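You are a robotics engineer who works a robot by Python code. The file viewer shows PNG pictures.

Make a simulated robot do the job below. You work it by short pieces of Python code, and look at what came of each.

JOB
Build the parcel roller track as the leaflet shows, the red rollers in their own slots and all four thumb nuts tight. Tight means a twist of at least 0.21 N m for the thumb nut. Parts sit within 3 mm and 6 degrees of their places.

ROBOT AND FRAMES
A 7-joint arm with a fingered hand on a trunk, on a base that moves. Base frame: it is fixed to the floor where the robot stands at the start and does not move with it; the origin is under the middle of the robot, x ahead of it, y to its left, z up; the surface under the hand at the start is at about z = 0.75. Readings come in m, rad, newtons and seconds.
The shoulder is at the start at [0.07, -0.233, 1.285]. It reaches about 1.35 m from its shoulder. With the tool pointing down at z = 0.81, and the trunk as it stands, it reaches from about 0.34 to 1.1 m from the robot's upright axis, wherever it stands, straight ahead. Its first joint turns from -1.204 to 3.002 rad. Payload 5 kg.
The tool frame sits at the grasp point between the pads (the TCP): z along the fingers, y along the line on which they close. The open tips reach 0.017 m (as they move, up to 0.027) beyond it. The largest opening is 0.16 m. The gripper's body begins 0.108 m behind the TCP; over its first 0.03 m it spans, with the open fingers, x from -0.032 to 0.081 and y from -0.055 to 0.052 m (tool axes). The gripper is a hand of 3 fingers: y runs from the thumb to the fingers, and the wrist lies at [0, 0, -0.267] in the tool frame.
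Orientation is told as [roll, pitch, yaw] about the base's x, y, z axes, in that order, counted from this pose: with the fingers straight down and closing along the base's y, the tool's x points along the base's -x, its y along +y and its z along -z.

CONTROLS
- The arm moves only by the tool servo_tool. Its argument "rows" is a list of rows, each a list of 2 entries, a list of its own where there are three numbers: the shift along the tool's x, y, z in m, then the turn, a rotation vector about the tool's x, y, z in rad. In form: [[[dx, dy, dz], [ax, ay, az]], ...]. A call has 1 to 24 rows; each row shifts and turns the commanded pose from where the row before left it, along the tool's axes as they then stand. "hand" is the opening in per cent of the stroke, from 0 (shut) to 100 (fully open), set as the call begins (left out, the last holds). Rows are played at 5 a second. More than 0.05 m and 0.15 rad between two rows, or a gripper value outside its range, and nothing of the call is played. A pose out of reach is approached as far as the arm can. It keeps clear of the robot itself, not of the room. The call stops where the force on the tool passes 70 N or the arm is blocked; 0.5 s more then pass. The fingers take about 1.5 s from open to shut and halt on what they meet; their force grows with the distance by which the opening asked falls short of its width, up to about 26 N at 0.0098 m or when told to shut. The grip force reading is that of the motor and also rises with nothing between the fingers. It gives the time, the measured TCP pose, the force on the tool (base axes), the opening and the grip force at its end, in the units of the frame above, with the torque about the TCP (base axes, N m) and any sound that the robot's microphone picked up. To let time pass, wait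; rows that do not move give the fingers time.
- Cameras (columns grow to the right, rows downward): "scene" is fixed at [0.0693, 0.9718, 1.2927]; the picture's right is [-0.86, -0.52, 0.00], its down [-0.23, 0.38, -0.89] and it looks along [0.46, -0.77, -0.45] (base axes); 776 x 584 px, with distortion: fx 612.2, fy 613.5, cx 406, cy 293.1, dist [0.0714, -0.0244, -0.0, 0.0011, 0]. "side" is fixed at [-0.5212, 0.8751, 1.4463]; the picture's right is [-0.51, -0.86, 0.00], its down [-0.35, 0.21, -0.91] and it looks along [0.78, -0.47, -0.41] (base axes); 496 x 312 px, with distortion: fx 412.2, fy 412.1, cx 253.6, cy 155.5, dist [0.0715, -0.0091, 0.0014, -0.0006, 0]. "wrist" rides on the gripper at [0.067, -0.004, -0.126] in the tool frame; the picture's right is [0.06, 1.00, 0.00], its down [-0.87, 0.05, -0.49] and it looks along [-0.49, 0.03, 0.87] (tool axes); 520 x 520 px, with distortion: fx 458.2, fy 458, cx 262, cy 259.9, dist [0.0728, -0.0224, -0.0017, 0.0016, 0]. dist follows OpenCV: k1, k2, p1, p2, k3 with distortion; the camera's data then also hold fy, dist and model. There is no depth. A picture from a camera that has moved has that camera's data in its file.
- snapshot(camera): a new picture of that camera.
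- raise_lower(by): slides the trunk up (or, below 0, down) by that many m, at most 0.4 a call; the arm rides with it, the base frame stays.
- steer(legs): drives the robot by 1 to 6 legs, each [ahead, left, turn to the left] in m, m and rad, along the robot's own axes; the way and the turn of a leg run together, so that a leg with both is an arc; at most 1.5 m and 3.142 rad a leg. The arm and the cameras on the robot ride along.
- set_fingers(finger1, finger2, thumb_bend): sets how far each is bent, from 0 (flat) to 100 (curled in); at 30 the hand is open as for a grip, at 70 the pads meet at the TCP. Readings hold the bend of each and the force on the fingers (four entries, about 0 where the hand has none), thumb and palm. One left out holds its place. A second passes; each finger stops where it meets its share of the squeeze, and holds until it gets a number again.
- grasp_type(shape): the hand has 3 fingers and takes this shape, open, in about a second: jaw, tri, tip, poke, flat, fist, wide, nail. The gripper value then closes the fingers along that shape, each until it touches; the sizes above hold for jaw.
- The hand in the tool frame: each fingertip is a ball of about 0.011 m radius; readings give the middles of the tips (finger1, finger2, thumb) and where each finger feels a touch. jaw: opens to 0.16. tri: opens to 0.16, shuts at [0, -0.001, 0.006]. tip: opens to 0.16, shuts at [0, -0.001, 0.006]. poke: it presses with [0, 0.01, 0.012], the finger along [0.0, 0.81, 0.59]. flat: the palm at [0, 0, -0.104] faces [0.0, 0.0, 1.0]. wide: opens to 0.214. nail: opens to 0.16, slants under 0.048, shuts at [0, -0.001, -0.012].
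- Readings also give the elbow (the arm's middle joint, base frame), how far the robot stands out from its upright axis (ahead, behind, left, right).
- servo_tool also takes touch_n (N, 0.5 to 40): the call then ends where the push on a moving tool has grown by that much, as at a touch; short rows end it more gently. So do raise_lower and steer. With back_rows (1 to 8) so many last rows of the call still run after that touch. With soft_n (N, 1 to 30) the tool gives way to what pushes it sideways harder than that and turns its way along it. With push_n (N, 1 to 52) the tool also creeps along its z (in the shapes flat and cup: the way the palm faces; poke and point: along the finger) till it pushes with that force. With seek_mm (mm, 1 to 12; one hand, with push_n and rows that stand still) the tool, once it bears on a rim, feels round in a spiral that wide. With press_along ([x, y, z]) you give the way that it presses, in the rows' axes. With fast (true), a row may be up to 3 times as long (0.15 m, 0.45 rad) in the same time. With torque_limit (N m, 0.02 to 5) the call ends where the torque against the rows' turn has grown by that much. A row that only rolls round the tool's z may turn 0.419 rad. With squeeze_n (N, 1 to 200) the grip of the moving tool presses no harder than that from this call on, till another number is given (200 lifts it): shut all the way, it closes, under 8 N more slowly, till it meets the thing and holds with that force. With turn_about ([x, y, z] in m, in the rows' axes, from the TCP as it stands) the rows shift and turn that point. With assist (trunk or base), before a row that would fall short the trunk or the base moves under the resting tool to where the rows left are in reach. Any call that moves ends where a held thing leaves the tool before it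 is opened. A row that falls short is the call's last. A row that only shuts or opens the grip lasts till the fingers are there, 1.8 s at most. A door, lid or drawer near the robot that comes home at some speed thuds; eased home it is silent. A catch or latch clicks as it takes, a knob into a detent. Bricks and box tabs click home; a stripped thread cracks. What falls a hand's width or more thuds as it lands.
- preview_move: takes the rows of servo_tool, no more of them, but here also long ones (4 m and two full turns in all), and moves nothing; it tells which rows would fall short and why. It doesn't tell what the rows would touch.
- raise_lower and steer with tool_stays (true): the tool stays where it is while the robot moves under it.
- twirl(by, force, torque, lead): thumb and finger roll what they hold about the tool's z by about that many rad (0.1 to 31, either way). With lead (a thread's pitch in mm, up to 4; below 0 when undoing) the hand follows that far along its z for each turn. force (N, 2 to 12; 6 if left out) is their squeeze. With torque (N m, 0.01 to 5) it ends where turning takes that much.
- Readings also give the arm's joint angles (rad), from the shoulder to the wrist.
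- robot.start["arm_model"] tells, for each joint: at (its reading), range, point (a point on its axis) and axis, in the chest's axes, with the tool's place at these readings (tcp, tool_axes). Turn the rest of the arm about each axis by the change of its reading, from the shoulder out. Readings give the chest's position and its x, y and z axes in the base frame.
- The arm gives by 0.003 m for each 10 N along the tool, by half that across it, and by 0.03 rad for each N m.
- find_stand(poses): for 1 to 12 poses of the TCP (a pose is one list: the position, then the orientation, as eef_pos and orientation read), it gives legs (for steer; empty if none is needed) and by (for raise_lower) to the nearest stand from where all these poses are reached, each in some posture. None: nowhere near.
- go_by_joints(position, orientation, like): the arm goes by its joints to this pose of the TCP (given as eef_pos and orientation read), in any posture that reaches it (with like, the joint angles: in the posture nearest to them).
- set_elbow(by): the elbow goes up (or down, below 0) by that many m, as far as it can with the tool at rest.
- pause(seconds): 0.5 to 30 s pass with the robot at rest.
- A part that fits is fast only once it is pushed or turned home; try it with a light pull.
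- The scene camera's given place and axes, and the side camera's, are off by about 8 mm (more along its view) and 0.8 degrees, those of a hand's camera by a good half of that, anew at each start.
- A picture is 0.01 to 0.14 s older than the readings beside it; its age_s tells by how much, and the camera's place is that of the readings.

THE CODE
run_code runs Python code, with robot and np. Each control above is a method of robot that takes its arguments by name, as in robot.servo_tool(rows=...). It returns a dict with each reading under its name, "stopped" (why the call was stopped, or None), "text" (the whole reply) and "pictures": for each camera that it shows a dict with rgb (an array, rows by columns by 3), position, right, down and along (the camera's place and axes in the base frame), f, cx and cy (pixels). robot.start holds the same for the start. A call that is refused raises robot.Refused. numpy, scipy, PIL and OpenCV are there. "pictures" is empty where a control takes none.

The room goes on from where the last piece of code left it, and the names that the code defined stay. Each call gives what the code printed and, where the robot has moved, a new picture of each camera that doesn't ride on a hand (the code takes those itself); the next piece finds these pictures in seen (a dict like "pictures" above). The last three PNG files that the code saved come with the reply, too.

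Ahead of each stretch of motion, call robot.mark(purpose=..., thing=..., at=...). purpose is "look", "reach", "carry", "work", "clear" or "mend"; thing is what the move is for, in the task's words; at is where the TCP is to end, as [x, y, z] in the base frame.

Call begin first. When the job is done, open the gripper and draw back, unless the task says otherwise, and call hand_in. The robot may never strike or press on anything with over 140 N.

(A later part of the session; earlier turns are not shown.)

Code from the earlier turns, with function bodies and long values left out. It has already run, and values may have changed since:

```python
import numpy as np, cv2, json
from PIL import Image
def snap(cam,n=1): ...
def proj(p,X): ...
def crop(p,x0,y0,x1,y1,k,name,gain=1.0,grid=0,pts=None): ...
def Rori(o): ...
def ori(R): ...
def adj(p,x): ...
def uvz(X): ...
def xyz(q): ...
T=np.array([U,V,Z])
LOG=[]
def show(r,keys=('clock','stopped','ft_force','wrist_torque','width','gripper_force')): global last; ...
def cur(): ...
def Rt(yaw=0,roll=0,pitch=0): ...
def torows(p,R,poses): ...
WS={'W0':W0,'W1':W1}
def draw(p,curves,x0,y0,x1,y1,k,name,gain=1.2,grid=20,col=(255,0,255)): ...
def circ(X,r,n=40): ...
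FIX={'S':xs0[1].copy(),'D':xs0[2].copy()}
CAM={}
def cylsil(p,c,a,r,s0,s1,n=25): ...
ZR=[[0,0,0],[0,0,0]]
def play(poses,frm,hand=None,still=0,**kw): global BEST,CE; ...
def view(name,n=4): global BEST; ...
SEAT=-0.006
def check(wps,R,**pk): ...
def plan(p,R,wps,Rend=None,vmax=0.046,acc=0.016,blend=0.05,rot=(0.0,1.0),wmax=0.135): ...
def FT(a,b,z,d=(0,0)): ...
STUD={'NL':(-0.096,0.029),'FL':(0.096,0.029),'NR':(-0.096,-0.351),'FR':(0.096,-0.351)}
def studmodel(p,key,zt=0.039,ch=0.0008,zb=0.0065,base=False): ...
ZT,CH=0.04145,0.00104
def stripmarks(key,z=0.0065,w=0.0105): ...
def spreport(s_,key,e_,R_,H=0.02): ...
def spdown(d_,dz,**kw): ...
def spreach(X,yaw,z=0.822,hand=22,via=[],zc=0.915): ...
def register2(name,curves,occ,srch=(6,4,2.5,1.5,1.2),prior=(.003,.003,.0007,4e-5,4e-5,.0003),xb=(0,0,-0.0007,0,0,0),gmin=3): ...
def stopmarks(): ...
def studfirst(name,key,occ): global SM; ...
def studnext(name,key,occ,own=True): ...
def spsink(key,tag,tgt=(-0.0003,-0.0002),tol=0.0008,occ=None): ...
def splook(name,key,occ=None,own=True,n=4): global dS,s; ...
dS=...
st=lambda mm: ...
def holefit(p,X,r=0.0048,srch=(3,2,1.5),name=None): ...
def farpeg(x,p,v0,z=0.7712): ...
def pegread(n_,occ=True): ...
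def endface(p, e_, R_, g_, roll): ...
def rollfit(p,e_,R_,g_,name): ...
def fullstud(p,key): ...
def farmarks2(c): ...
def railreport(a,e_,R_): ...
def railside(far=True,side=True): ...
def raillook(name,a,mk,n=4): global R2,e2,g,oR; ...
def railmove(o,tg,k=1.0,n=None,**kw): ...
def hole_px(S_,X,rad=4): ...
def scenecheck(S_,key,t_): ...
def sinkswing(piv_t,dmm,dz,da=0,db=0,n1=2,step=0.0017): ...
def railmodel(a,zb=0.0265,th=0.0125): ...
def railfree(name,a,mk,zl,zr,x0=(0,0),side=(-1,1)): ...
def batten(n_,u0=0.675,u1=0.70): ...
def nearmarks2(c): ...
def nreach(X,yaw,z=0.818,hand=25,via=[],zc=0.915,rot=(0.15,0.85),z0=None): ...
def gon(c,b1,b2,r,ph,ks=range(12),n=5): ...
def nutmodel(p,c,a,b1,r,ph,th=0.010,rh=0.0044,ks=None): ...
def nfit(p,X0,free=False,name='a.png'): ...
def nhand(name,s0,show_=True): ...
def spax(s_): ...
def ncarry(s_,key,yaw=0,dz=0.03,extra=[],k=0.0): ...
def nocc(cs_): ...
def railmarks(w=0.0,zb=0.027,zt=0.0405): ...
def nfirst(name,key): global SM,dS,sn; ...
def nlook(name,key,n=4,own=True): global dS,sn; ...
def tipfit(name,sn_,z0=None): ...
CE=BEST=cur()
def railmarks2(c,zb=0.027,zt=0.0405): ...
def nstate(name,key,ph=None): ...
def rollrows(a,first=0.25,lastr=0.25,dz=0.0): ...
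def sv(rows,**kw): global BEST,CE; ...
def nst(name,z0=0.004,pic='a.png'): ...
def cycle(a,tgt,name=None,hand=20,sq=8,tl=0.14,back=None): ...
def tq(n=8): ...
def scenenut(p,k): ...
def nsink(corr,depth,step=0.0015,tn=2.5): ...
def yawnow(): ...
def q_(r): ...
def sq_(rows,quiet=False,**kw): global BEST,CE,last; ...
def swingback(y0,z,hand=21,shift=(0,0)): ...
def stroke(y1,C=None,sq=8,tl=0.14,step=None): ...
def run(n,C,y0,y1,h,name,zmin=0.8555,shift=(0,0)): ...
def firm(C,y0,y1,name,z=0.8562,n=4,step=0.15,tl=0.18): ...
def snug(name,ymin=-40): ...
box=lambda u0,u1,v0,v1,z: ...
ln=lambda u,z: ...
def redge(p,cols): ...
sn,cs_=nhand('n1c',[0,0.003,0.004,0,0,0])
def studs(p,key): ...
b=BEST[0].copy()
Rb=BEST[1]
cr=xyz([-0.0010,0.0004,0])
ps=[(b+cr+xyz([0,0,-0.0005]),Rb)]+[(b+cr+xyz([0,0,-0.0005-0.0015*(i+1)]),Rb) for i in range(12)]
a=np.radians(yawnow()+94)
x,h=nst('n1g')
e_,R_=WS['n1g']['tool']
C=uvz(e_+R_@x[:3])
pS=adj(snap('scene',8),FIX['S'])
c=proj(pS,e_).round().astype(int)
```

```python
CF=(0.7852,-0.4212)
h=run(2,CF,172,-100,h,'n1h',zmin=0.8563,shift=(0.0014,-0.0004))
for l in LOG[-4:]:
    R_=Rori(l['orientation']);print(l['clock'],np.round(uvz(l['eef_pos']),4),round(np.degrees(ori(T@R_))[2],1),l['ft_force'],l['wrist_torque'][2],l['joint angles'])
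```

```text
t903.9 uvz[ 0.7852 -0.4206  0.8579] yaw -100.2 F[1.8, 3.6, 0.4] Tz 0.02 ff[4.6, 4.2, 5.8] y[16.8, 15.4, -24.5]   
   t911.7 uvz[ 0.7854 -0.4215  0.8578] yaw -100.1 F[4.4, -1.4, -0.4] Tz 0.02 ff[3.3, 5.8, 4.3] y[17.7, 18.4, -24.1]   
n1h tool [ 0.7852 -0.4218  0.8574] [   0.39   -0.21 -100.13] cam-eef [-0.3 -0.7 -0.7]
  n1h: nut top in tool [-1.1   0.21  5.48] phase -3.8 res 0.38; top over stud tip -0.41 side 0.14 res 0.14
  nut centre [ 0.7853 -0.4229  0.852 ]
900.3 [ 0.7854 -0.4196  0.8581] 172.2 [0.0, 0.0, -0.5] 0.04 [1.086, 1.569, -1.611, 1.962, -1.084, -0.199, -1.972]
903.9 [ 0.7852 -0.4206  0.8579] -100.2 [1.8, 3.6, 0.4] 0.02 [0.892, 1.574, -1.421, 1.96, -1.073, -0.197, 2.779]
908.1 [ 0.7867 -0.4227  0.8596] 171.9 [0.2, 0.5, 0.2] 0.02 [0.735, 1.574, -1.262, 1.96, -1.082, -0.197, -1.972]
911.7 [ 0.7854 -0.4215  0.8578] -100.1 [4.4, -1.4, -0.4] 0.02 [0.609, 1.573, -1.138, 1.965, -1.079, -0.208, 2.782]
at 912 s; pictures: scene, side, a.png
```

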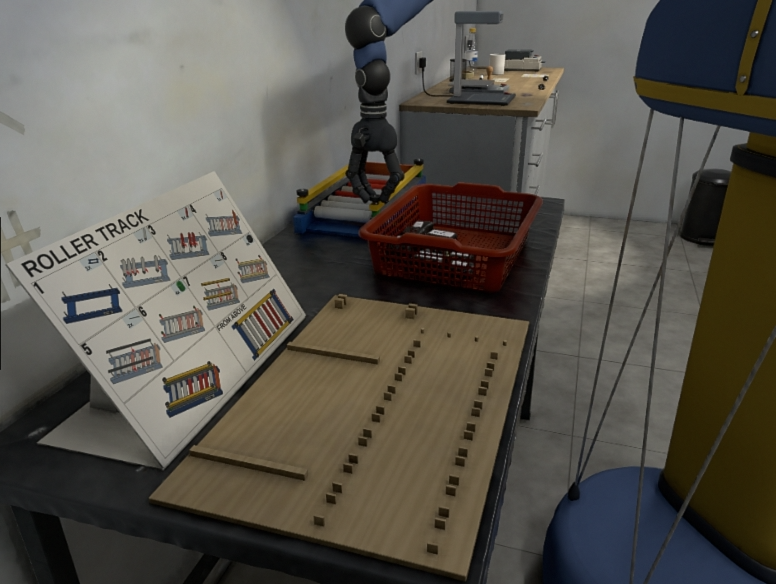

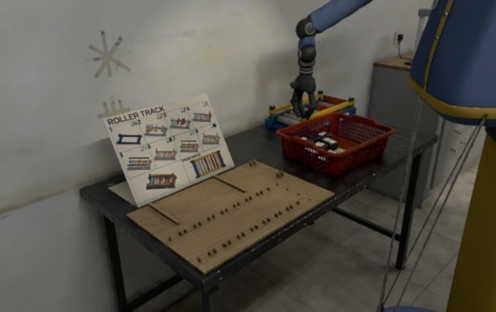

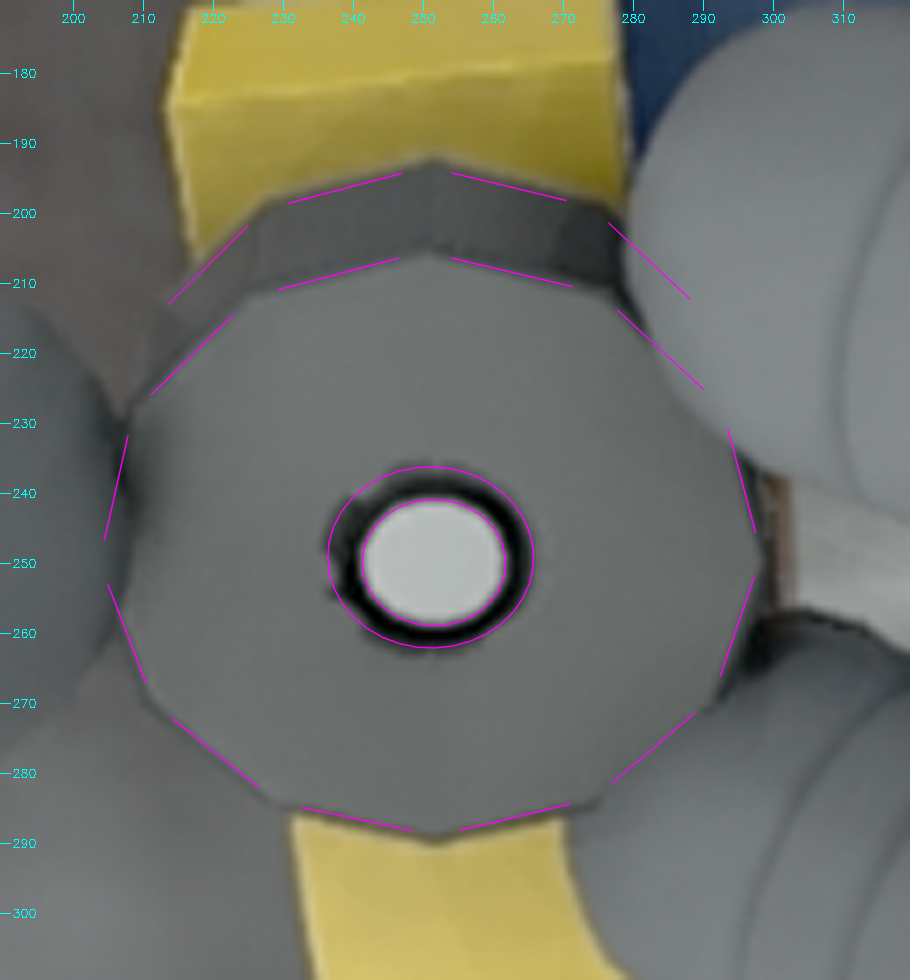

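```python
h=run(3,CF,172,-100,h,'n1i',zmin=0.8560)
```

```text
t920.3 uvz[ 0.7862 -0.422   0.8583] yaw -100.5 F[0.8, 2.5, 0.3] Tz 0.02 ff[3.4, 3.3, 5.2] y[16.8, 17.2, -25.0]   
   t928.2 uvz[ 0.7851 -0.4208  0.8558] yaw -100.3 F[-0.1, -3.7, 0.0] Tz 0.04 ff[2.3, 3.7, 7.0] y[19.4, 17.1, -24.2]   
   t936.1 uvz[ 0.7867 -0.4211  0.8561] yaw -100.2 F[0.7, -1.6, -0.7] Tz 0.05 ff[4.4, 4.3, 6.8] y[16.4, 16.9, -24.2]   
n1i tool [ 0.7858 -0.4211  0.8562] [   0.08   -0.04 -100.15] cam-eef [-1.9  0.   0.1]
  n1i: nut top in tool [-1.04 -0.22  4.85] phase -7.4 res 0.45; top over stud tip -2.76 side -0.07 res 0.36
  nut centre [ 0.7854 -0.4221  0.8513]
at 936 s; pictures: scene, side, a.png
```

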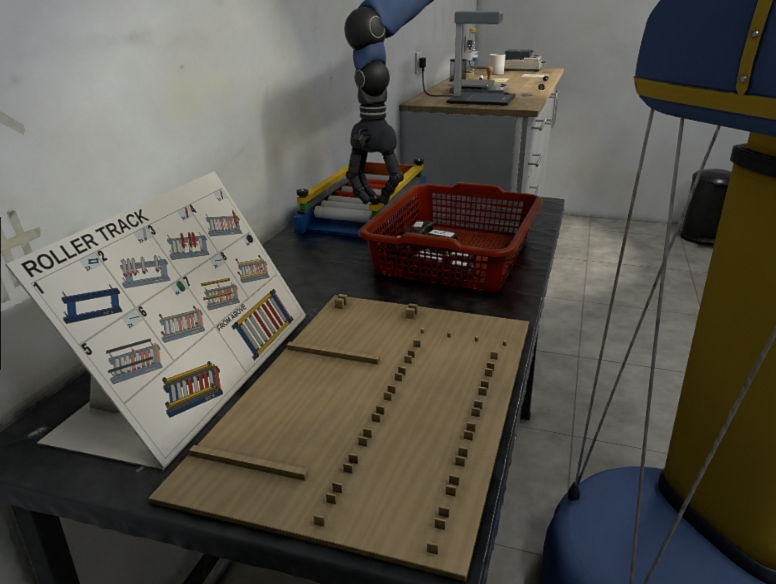

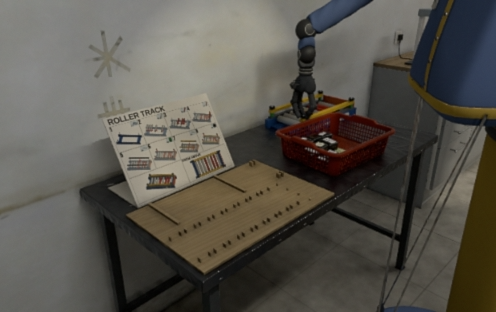

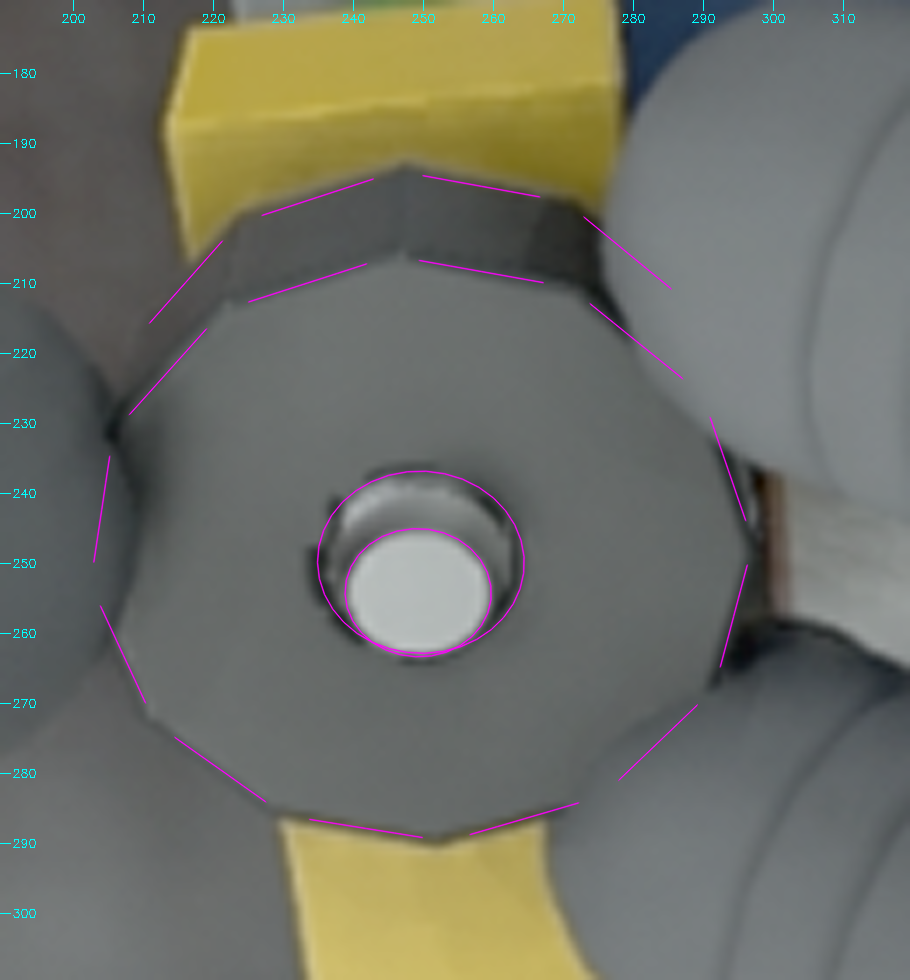

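```python
swingback(135,0.8560)
r=stroke(-50,CF,sq=20,tl=0.18,step=0.15)
if not r['stopped'] and r['wrist_torque'][2]<0.12:r=sq_([[[0,0,0],[0,0,0.14]]]*4,torque_limit=0.16)
view('n1j',3);x,h=nst('n1j');print(last['wrist_torque'],last['fingertips'],last.get('touch'))
```

```text
t946.0 uvz[ 0.7857 -0.4215  0.855 ] yaw -44.7 F[0.6, -2.8, -0.6] Tz 0.08 ff[9.8, 8.9, 19.6] y[15.4, 16.3, -23.2] stopped in row 23: the torque grew by the amount asked; the commanded pose is now the measured one  
n1j tool [ 0.7855 -0.4213  0.8555] [ -0.28   0.02 -44.69] cam-eef [-0.4  0.5  1. ]
  n1j: nut top in tool [ 0.23 -0.46  3.24] phase -12.6 res 0.20; top over stud tip -3.07 side -0.04 res 0.29
[-0.03, -0.01, 0.08] [[0.0149, 0.0154, 0.0059], [-0.0153, 0.0163, 0.0059], [-0.0003, -0.0232, 0.0056]] [[0.009, 0.0099, 0.0059], [-0.0103, 0.0101, 0.0067], [0.0011, -0.0139, 0.0052]]
at 946 s; pictures: scene, side, a.png
```

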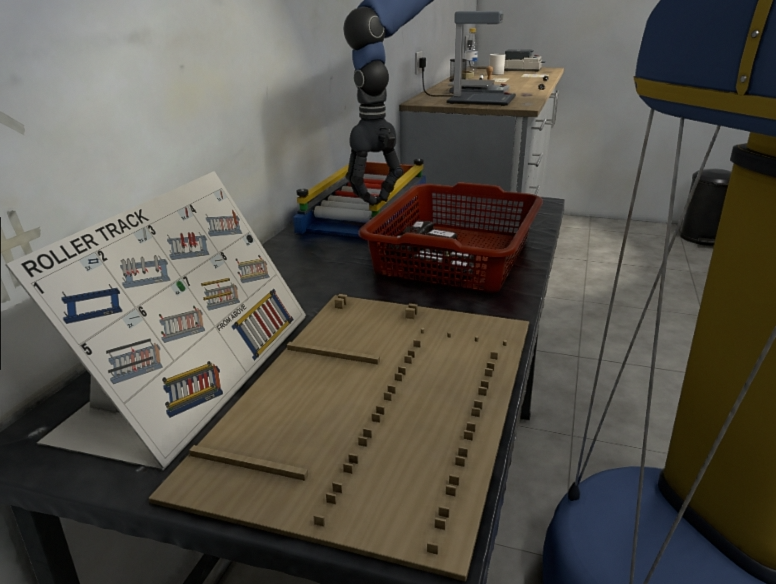

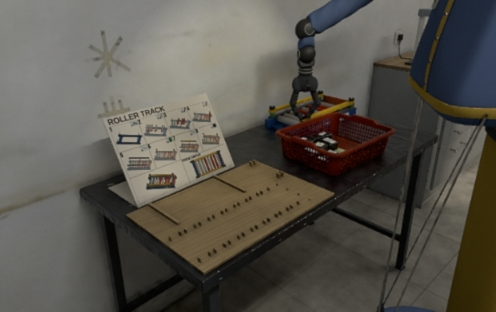

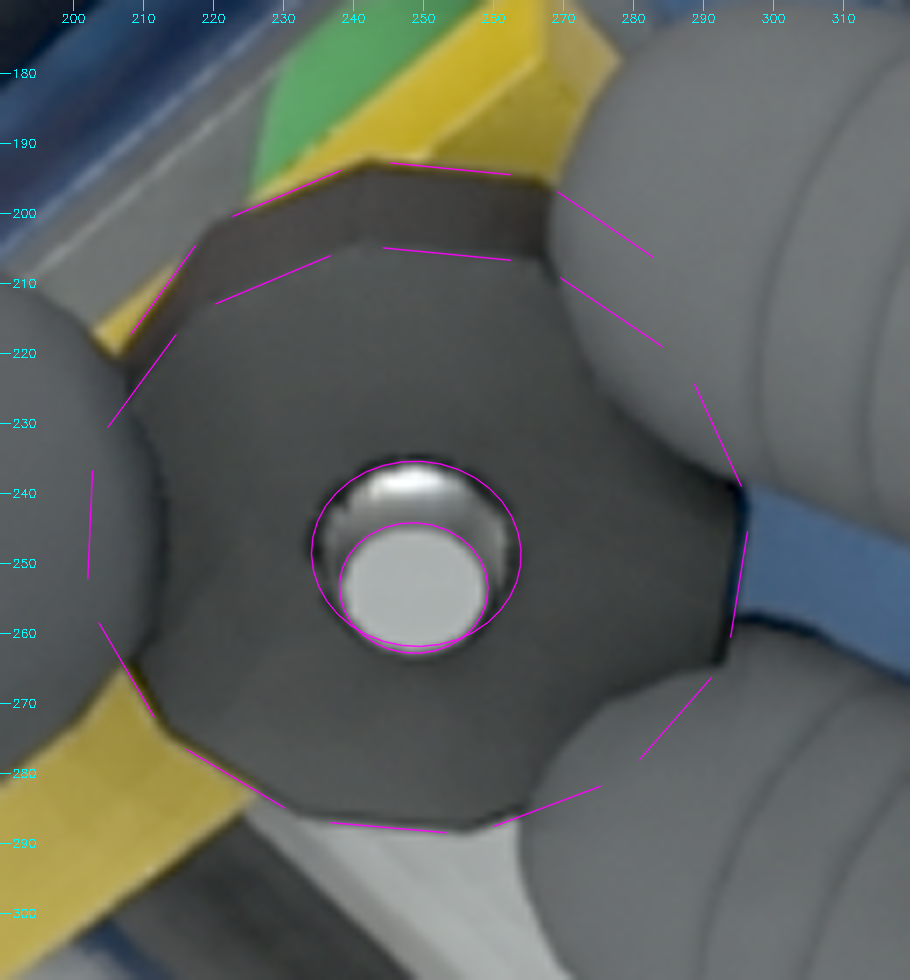

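```python
x,h=snug('n1k',ymin=-105);print(last['wrist_torque'],last['fingertips'],last.get('touch'))
```

```text
t948.4 uvz[ 0.7854 -0.4216  0.8549] yaw -57.1 F[0.7, -3.5, 0.3] Tz 0.25 ff[13.1, 10.0, 21.6] y[15.4, 16.3, -23.2] stopped in row 6: the torque grew by the amount asked; the commanded pose is now the measured one  
   t949.2 uvz[ 0.7854 -0.4217  0.8547] yaw -60.5 F[-0.4, 0.2, 1.5] Tz 0.31 ff[16.0, 9.8, 22.3] y[15.4, 16.3, -23.2]   
n1k tool [ 0.7846 -0.4209  0.8555] [ -0.4    0.18 -60.53] cam-eef [-1.7  1.6  1.6]
  n1k: nut top in tool [ 0.16 -0.09  2.95] phase -15.3 res 0.28; top over stud tip -2.96 side -0.04 res 0.31
[0.04, -0.01, 0.31] [[0.0149, 0.0154, 0.0059], [-0.0153, 0.0163, 0.0059], [-0.0003, -0.0232, 0.0056]] [[0.0095, 0.0107, 0.0056], [-0.0113, 0.0101, 0.0054], [0.0013, -0.0139, 0.0035]]
at 949 s; pictures: scene, side, a.png
```

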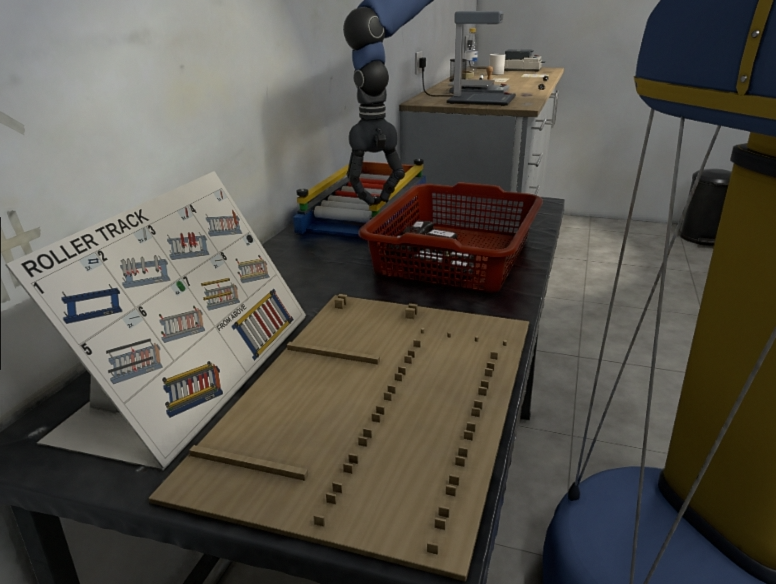

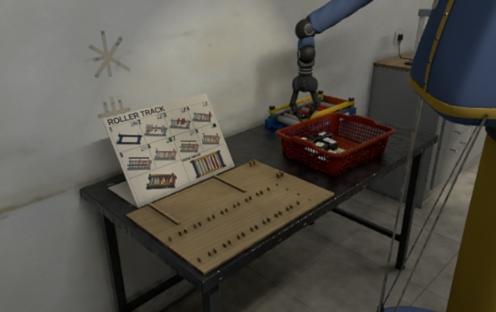

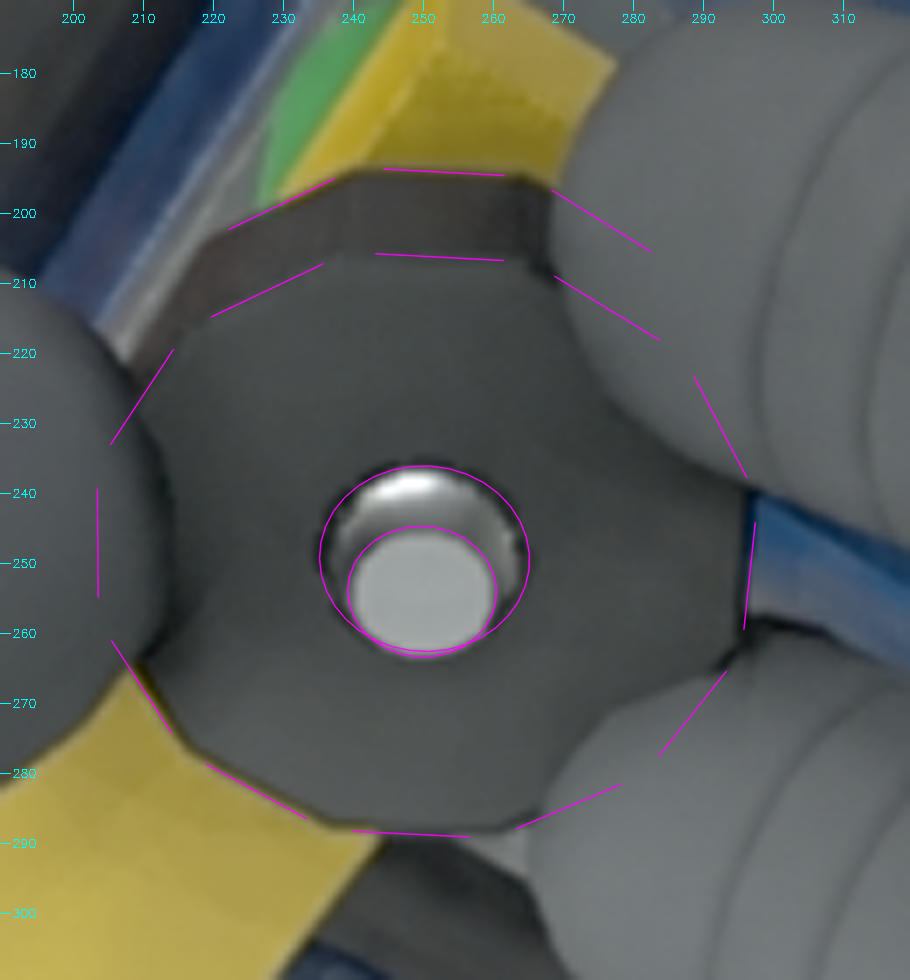

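```python
tE=(0.68,-0.60,1.13)
robot.mark(purpose='clear',thing='black thumb nut',at=list(xyz(tE)))
sv([ZR],hand=24)
b=uvz(BEST[0]);wps=[(b[0],b[1],0.97),tE];pk=dict(acc=0.016,vmax=0.045,blend=0.06,rot=(0.25,0.95))
if check(wps,Rt(0),**pk):
    ps=plan(*CE,[xyz(w) for w in wps],Rt(0),**pk);k=next(i for i,q in enumerate(ps) if q[0][2]>0.925)+1;frm=CE
    rows=torows(*frm,ps);print(k,len(rows))
    r=robot.servo_tool(rows=rows[:k]);show(r)
    if not r['stopped']:r=robot.servo_tool(rows=rows[k:],hand=100);show(r)
    CE=BEST=cur()
p=view('fin',6);crop(p,0,0,520,520,2,'a.png',1.3)
```

```text
uvz [ 0.7852 -0.4208  0.8557] rpy(table) [ -0.52   0.11 -61.1 ] clock=950.7 stopped=None ft_force=[-0.6, 0.0, -0.7] wrist_torque=[0.02, -0.02, -0.02] width=0.0388 gripper_force=0.0
   q [0.185, 1.566, -0.71, 1.951, -1.086, -0.194, 2.091] fingers [0.0, 0.0, 0.1, 0.1, 0.1, 0.1] [np.float64(30.2), np.float64(30.8), np.float64(-30.9)]  
preview: every row is in reach
3 14
uvz [ 0.7845 -0.4226  0.9296] rpy(table) [ -0.4    0.11 -61.1 ] clock=952.4 stopped=None ft_force=[-0.2, -0.4, -0.5] wrist_torque=[-0.02, 0.0, 0.0] width=0.0387 gripper_force=0.1
uvz [ 0.6775 -0.6004  1.1297] rpy(table) [-0.   -0.06 -0.31] clock=955.1 stopped=None ft_force=[-0.2, 0.0, 0.3] wrist_torque=[-0.01, -0.02, 0.06] width=0.1594 gripper_force=0.0
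fin tool [ 0.6774 -0.6003  1.1296] [-0.06 -0.11 -0.32] cam-eef [-0.1  0.2 -0.2]
at 955 s; pictures: scene, side, a.png
```

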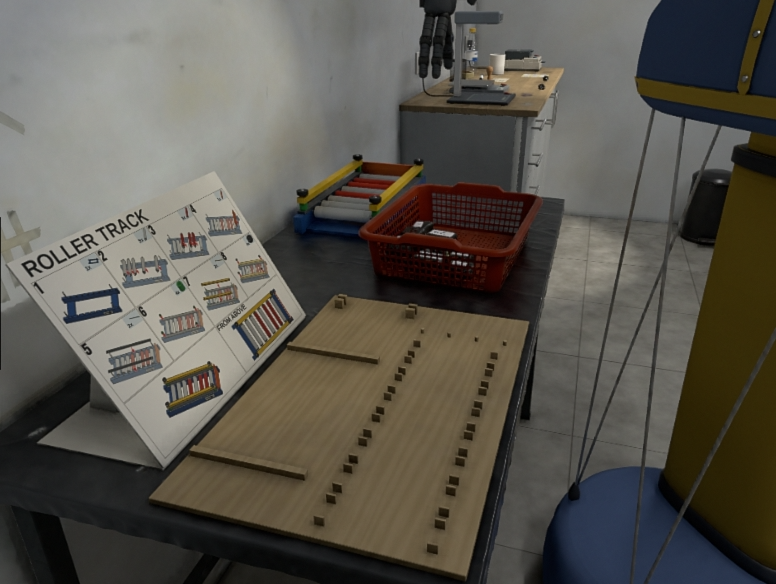

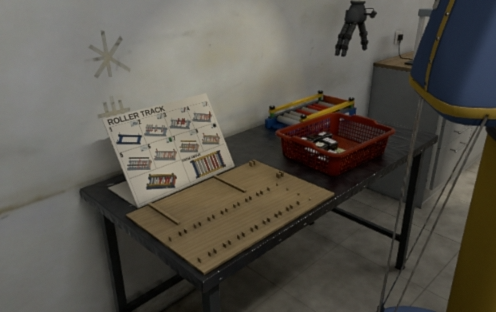

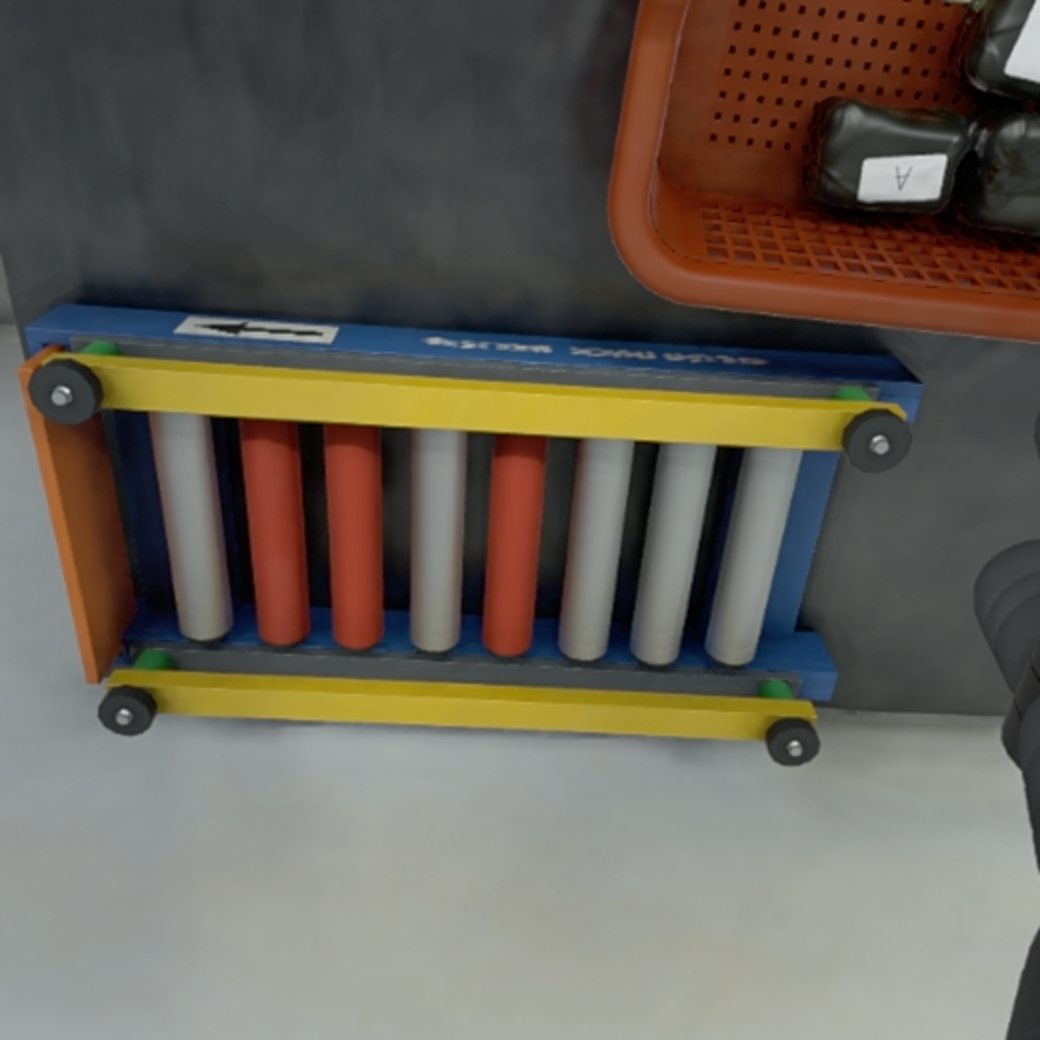

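```python
pS=snap('scene',10);p0=robot.start['pictures']['scene']
src_=np.float32([[7,263],[214,172],[305,317],[164,468]]);W_,H_=1100,800
M_=cv2.getPerspectiveTransform(src_,np.float32([[0,0],[W_,0],[W_,H_],[0,H_]]))
lf=cv2.warpPerspective(pS['rgb'],M_,(W_,H_),flags=cv2.INTER_CUBIC);Image.fromarray(np.clip(255*(lf/255.)**(1/1.4),0,255).astype(np.uint8)).save('a.png')
a_=crop(p0,0,120,600,584,1.3,'t.png',1.3);b_=crop(pS,0,120,600,584,1.3,'t.png',1.3)
Image.fromarray(np.concatenate([a_,b_],1)).save('b.png')
p=CAM['fin']
cs=[proj(p,circ(FT(*STUD[k],0.0569),0.0149)) for k in STUD]+[proj(p,c) for a in(-0.096,0.096) for c in railmodel(a,0.027,0.0135)]+[proj(p,c) for c in stopmarks()]
for i in range(8):cs+=[proj(p,c) for c in cylsil(p,FT(0,-i*0.046,SEAT+0.0013),FT(1,0,0)-FT(0,0,0),0.015,-0.06,0.077,10)]
draw(p,cs,0,140,480,400,3,'c.png',1.3)
print([ (l['clock'],l['sound']) for l in LOG if l.get('sound')])
```

```text
[]
at 955 s; pictures: t.png, b.png, c.png
```

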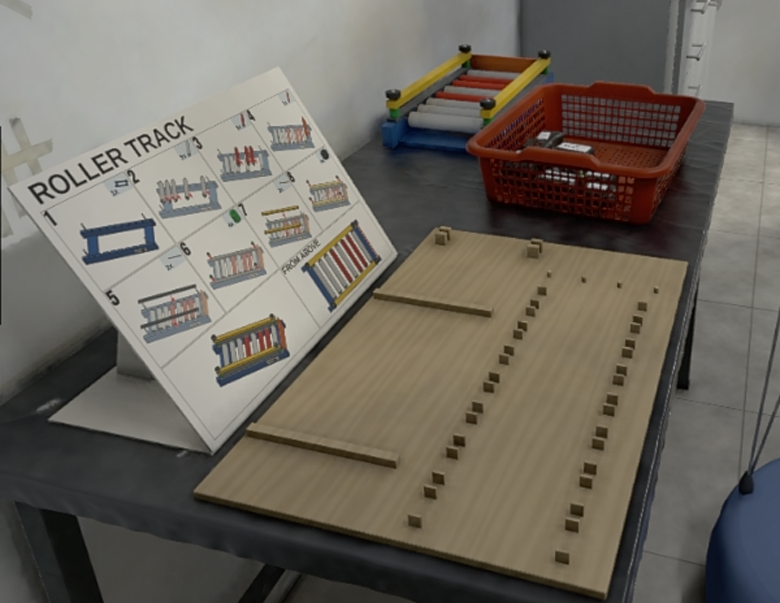

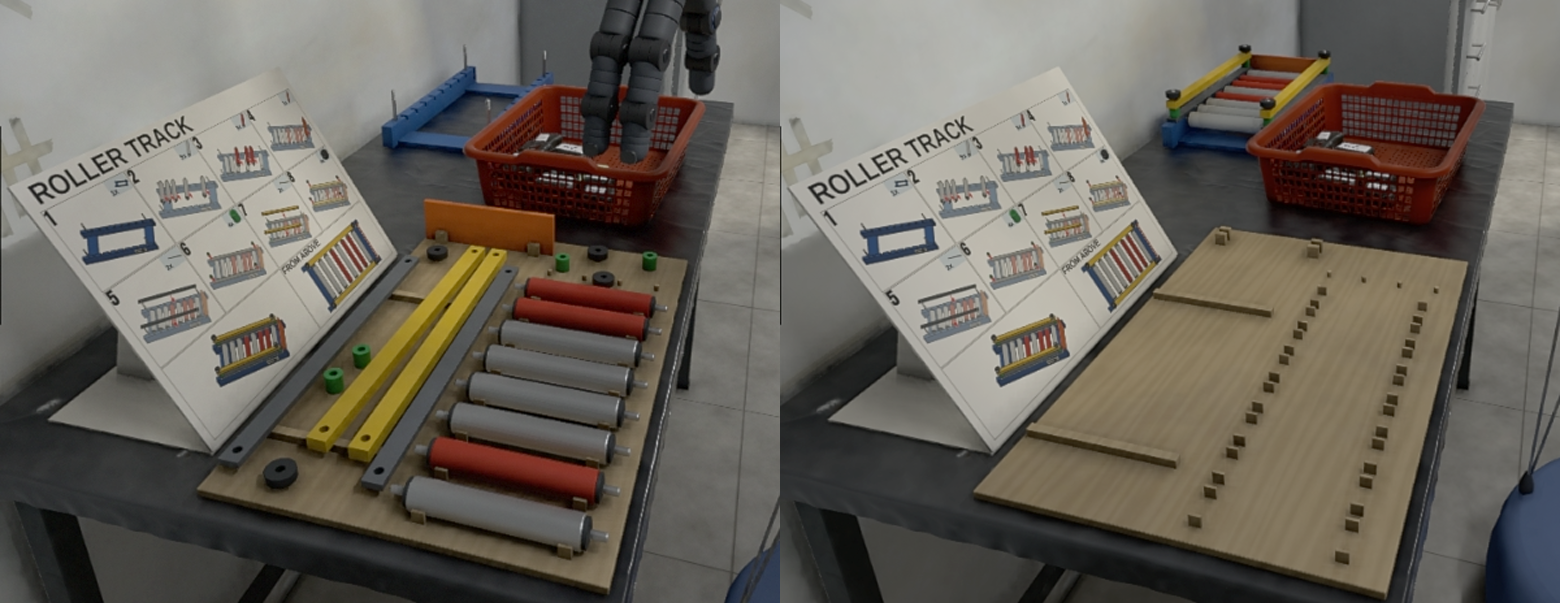

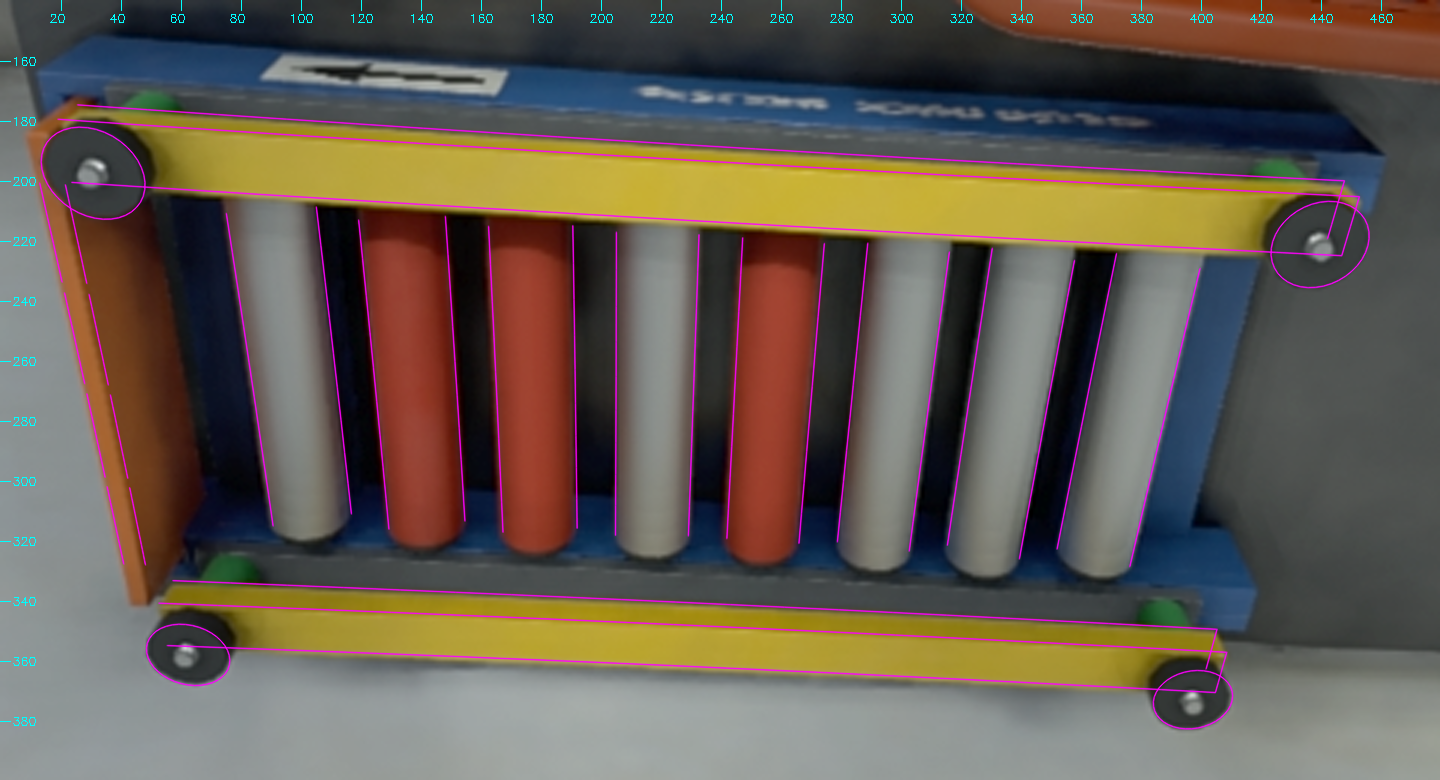

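View /tmp/none.png

```text
The path /tmp/none.png does not exist. Please provide a valid path.
```

```python
Image.fromarray(np.clip(255*(lf/255.)**(1/1.4),0,255).astype(np.uint8)).save('a.png')
keys=set(k for l in LOG for k in l);print(sorted(keys))
import re
print([(l['clock'],x) for l in LOG for x in str(l.get('text','')).split('\n') if re.search('thud|crack|click|sound|heard|micro',x)])
```

```text
['bend', 'chest axes', 'chest position', 'clock', 'eef_pos', 'elbow', 'finger forces', 'fingers rolled', 'fingertips', 'ft_force', 'gripper_force', 'heard', 'joint angles', "joints allow a turn about the tool's z of", 'mean force', 'orientation', 'out of reach, approached as far as the arm can', 'robot x, y, heading', 'shape', 'stands out', 'stopped', 'stopped in row 10', 'stopped in row 11', 'stopped in row 12', 'stopped in row 13', 'stopped in row 23', 'stopped in row 3', 'stopped in row 4', 'stopped in row 5', 'stopped in row 6', 'stopped in row 7', 'stopped in row 8', 'stopped in row 9', 'strokes', 'text', 'touch', 'trunk travel left (down, up)', 'width', 'wrist_torque']
[(314.1, 'heard: thud')]
at 955 s; pictures: a.png
```

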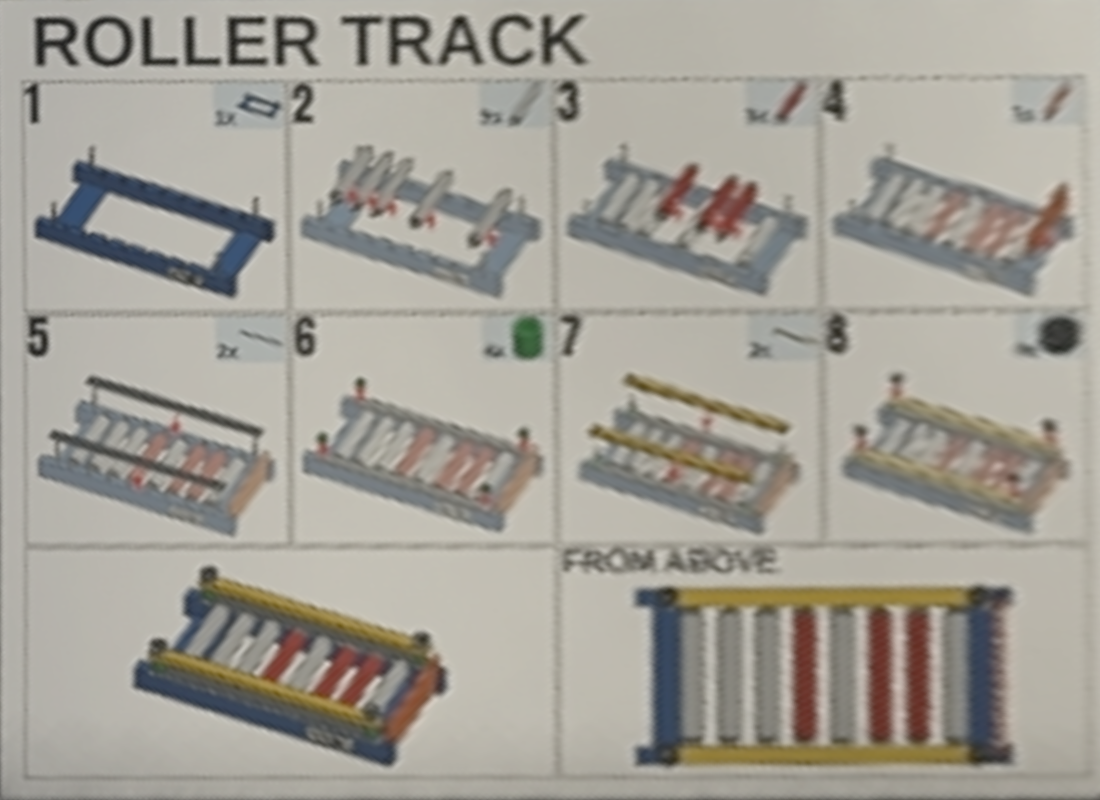

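Request:
hand_in()

```text
Handed in.
```

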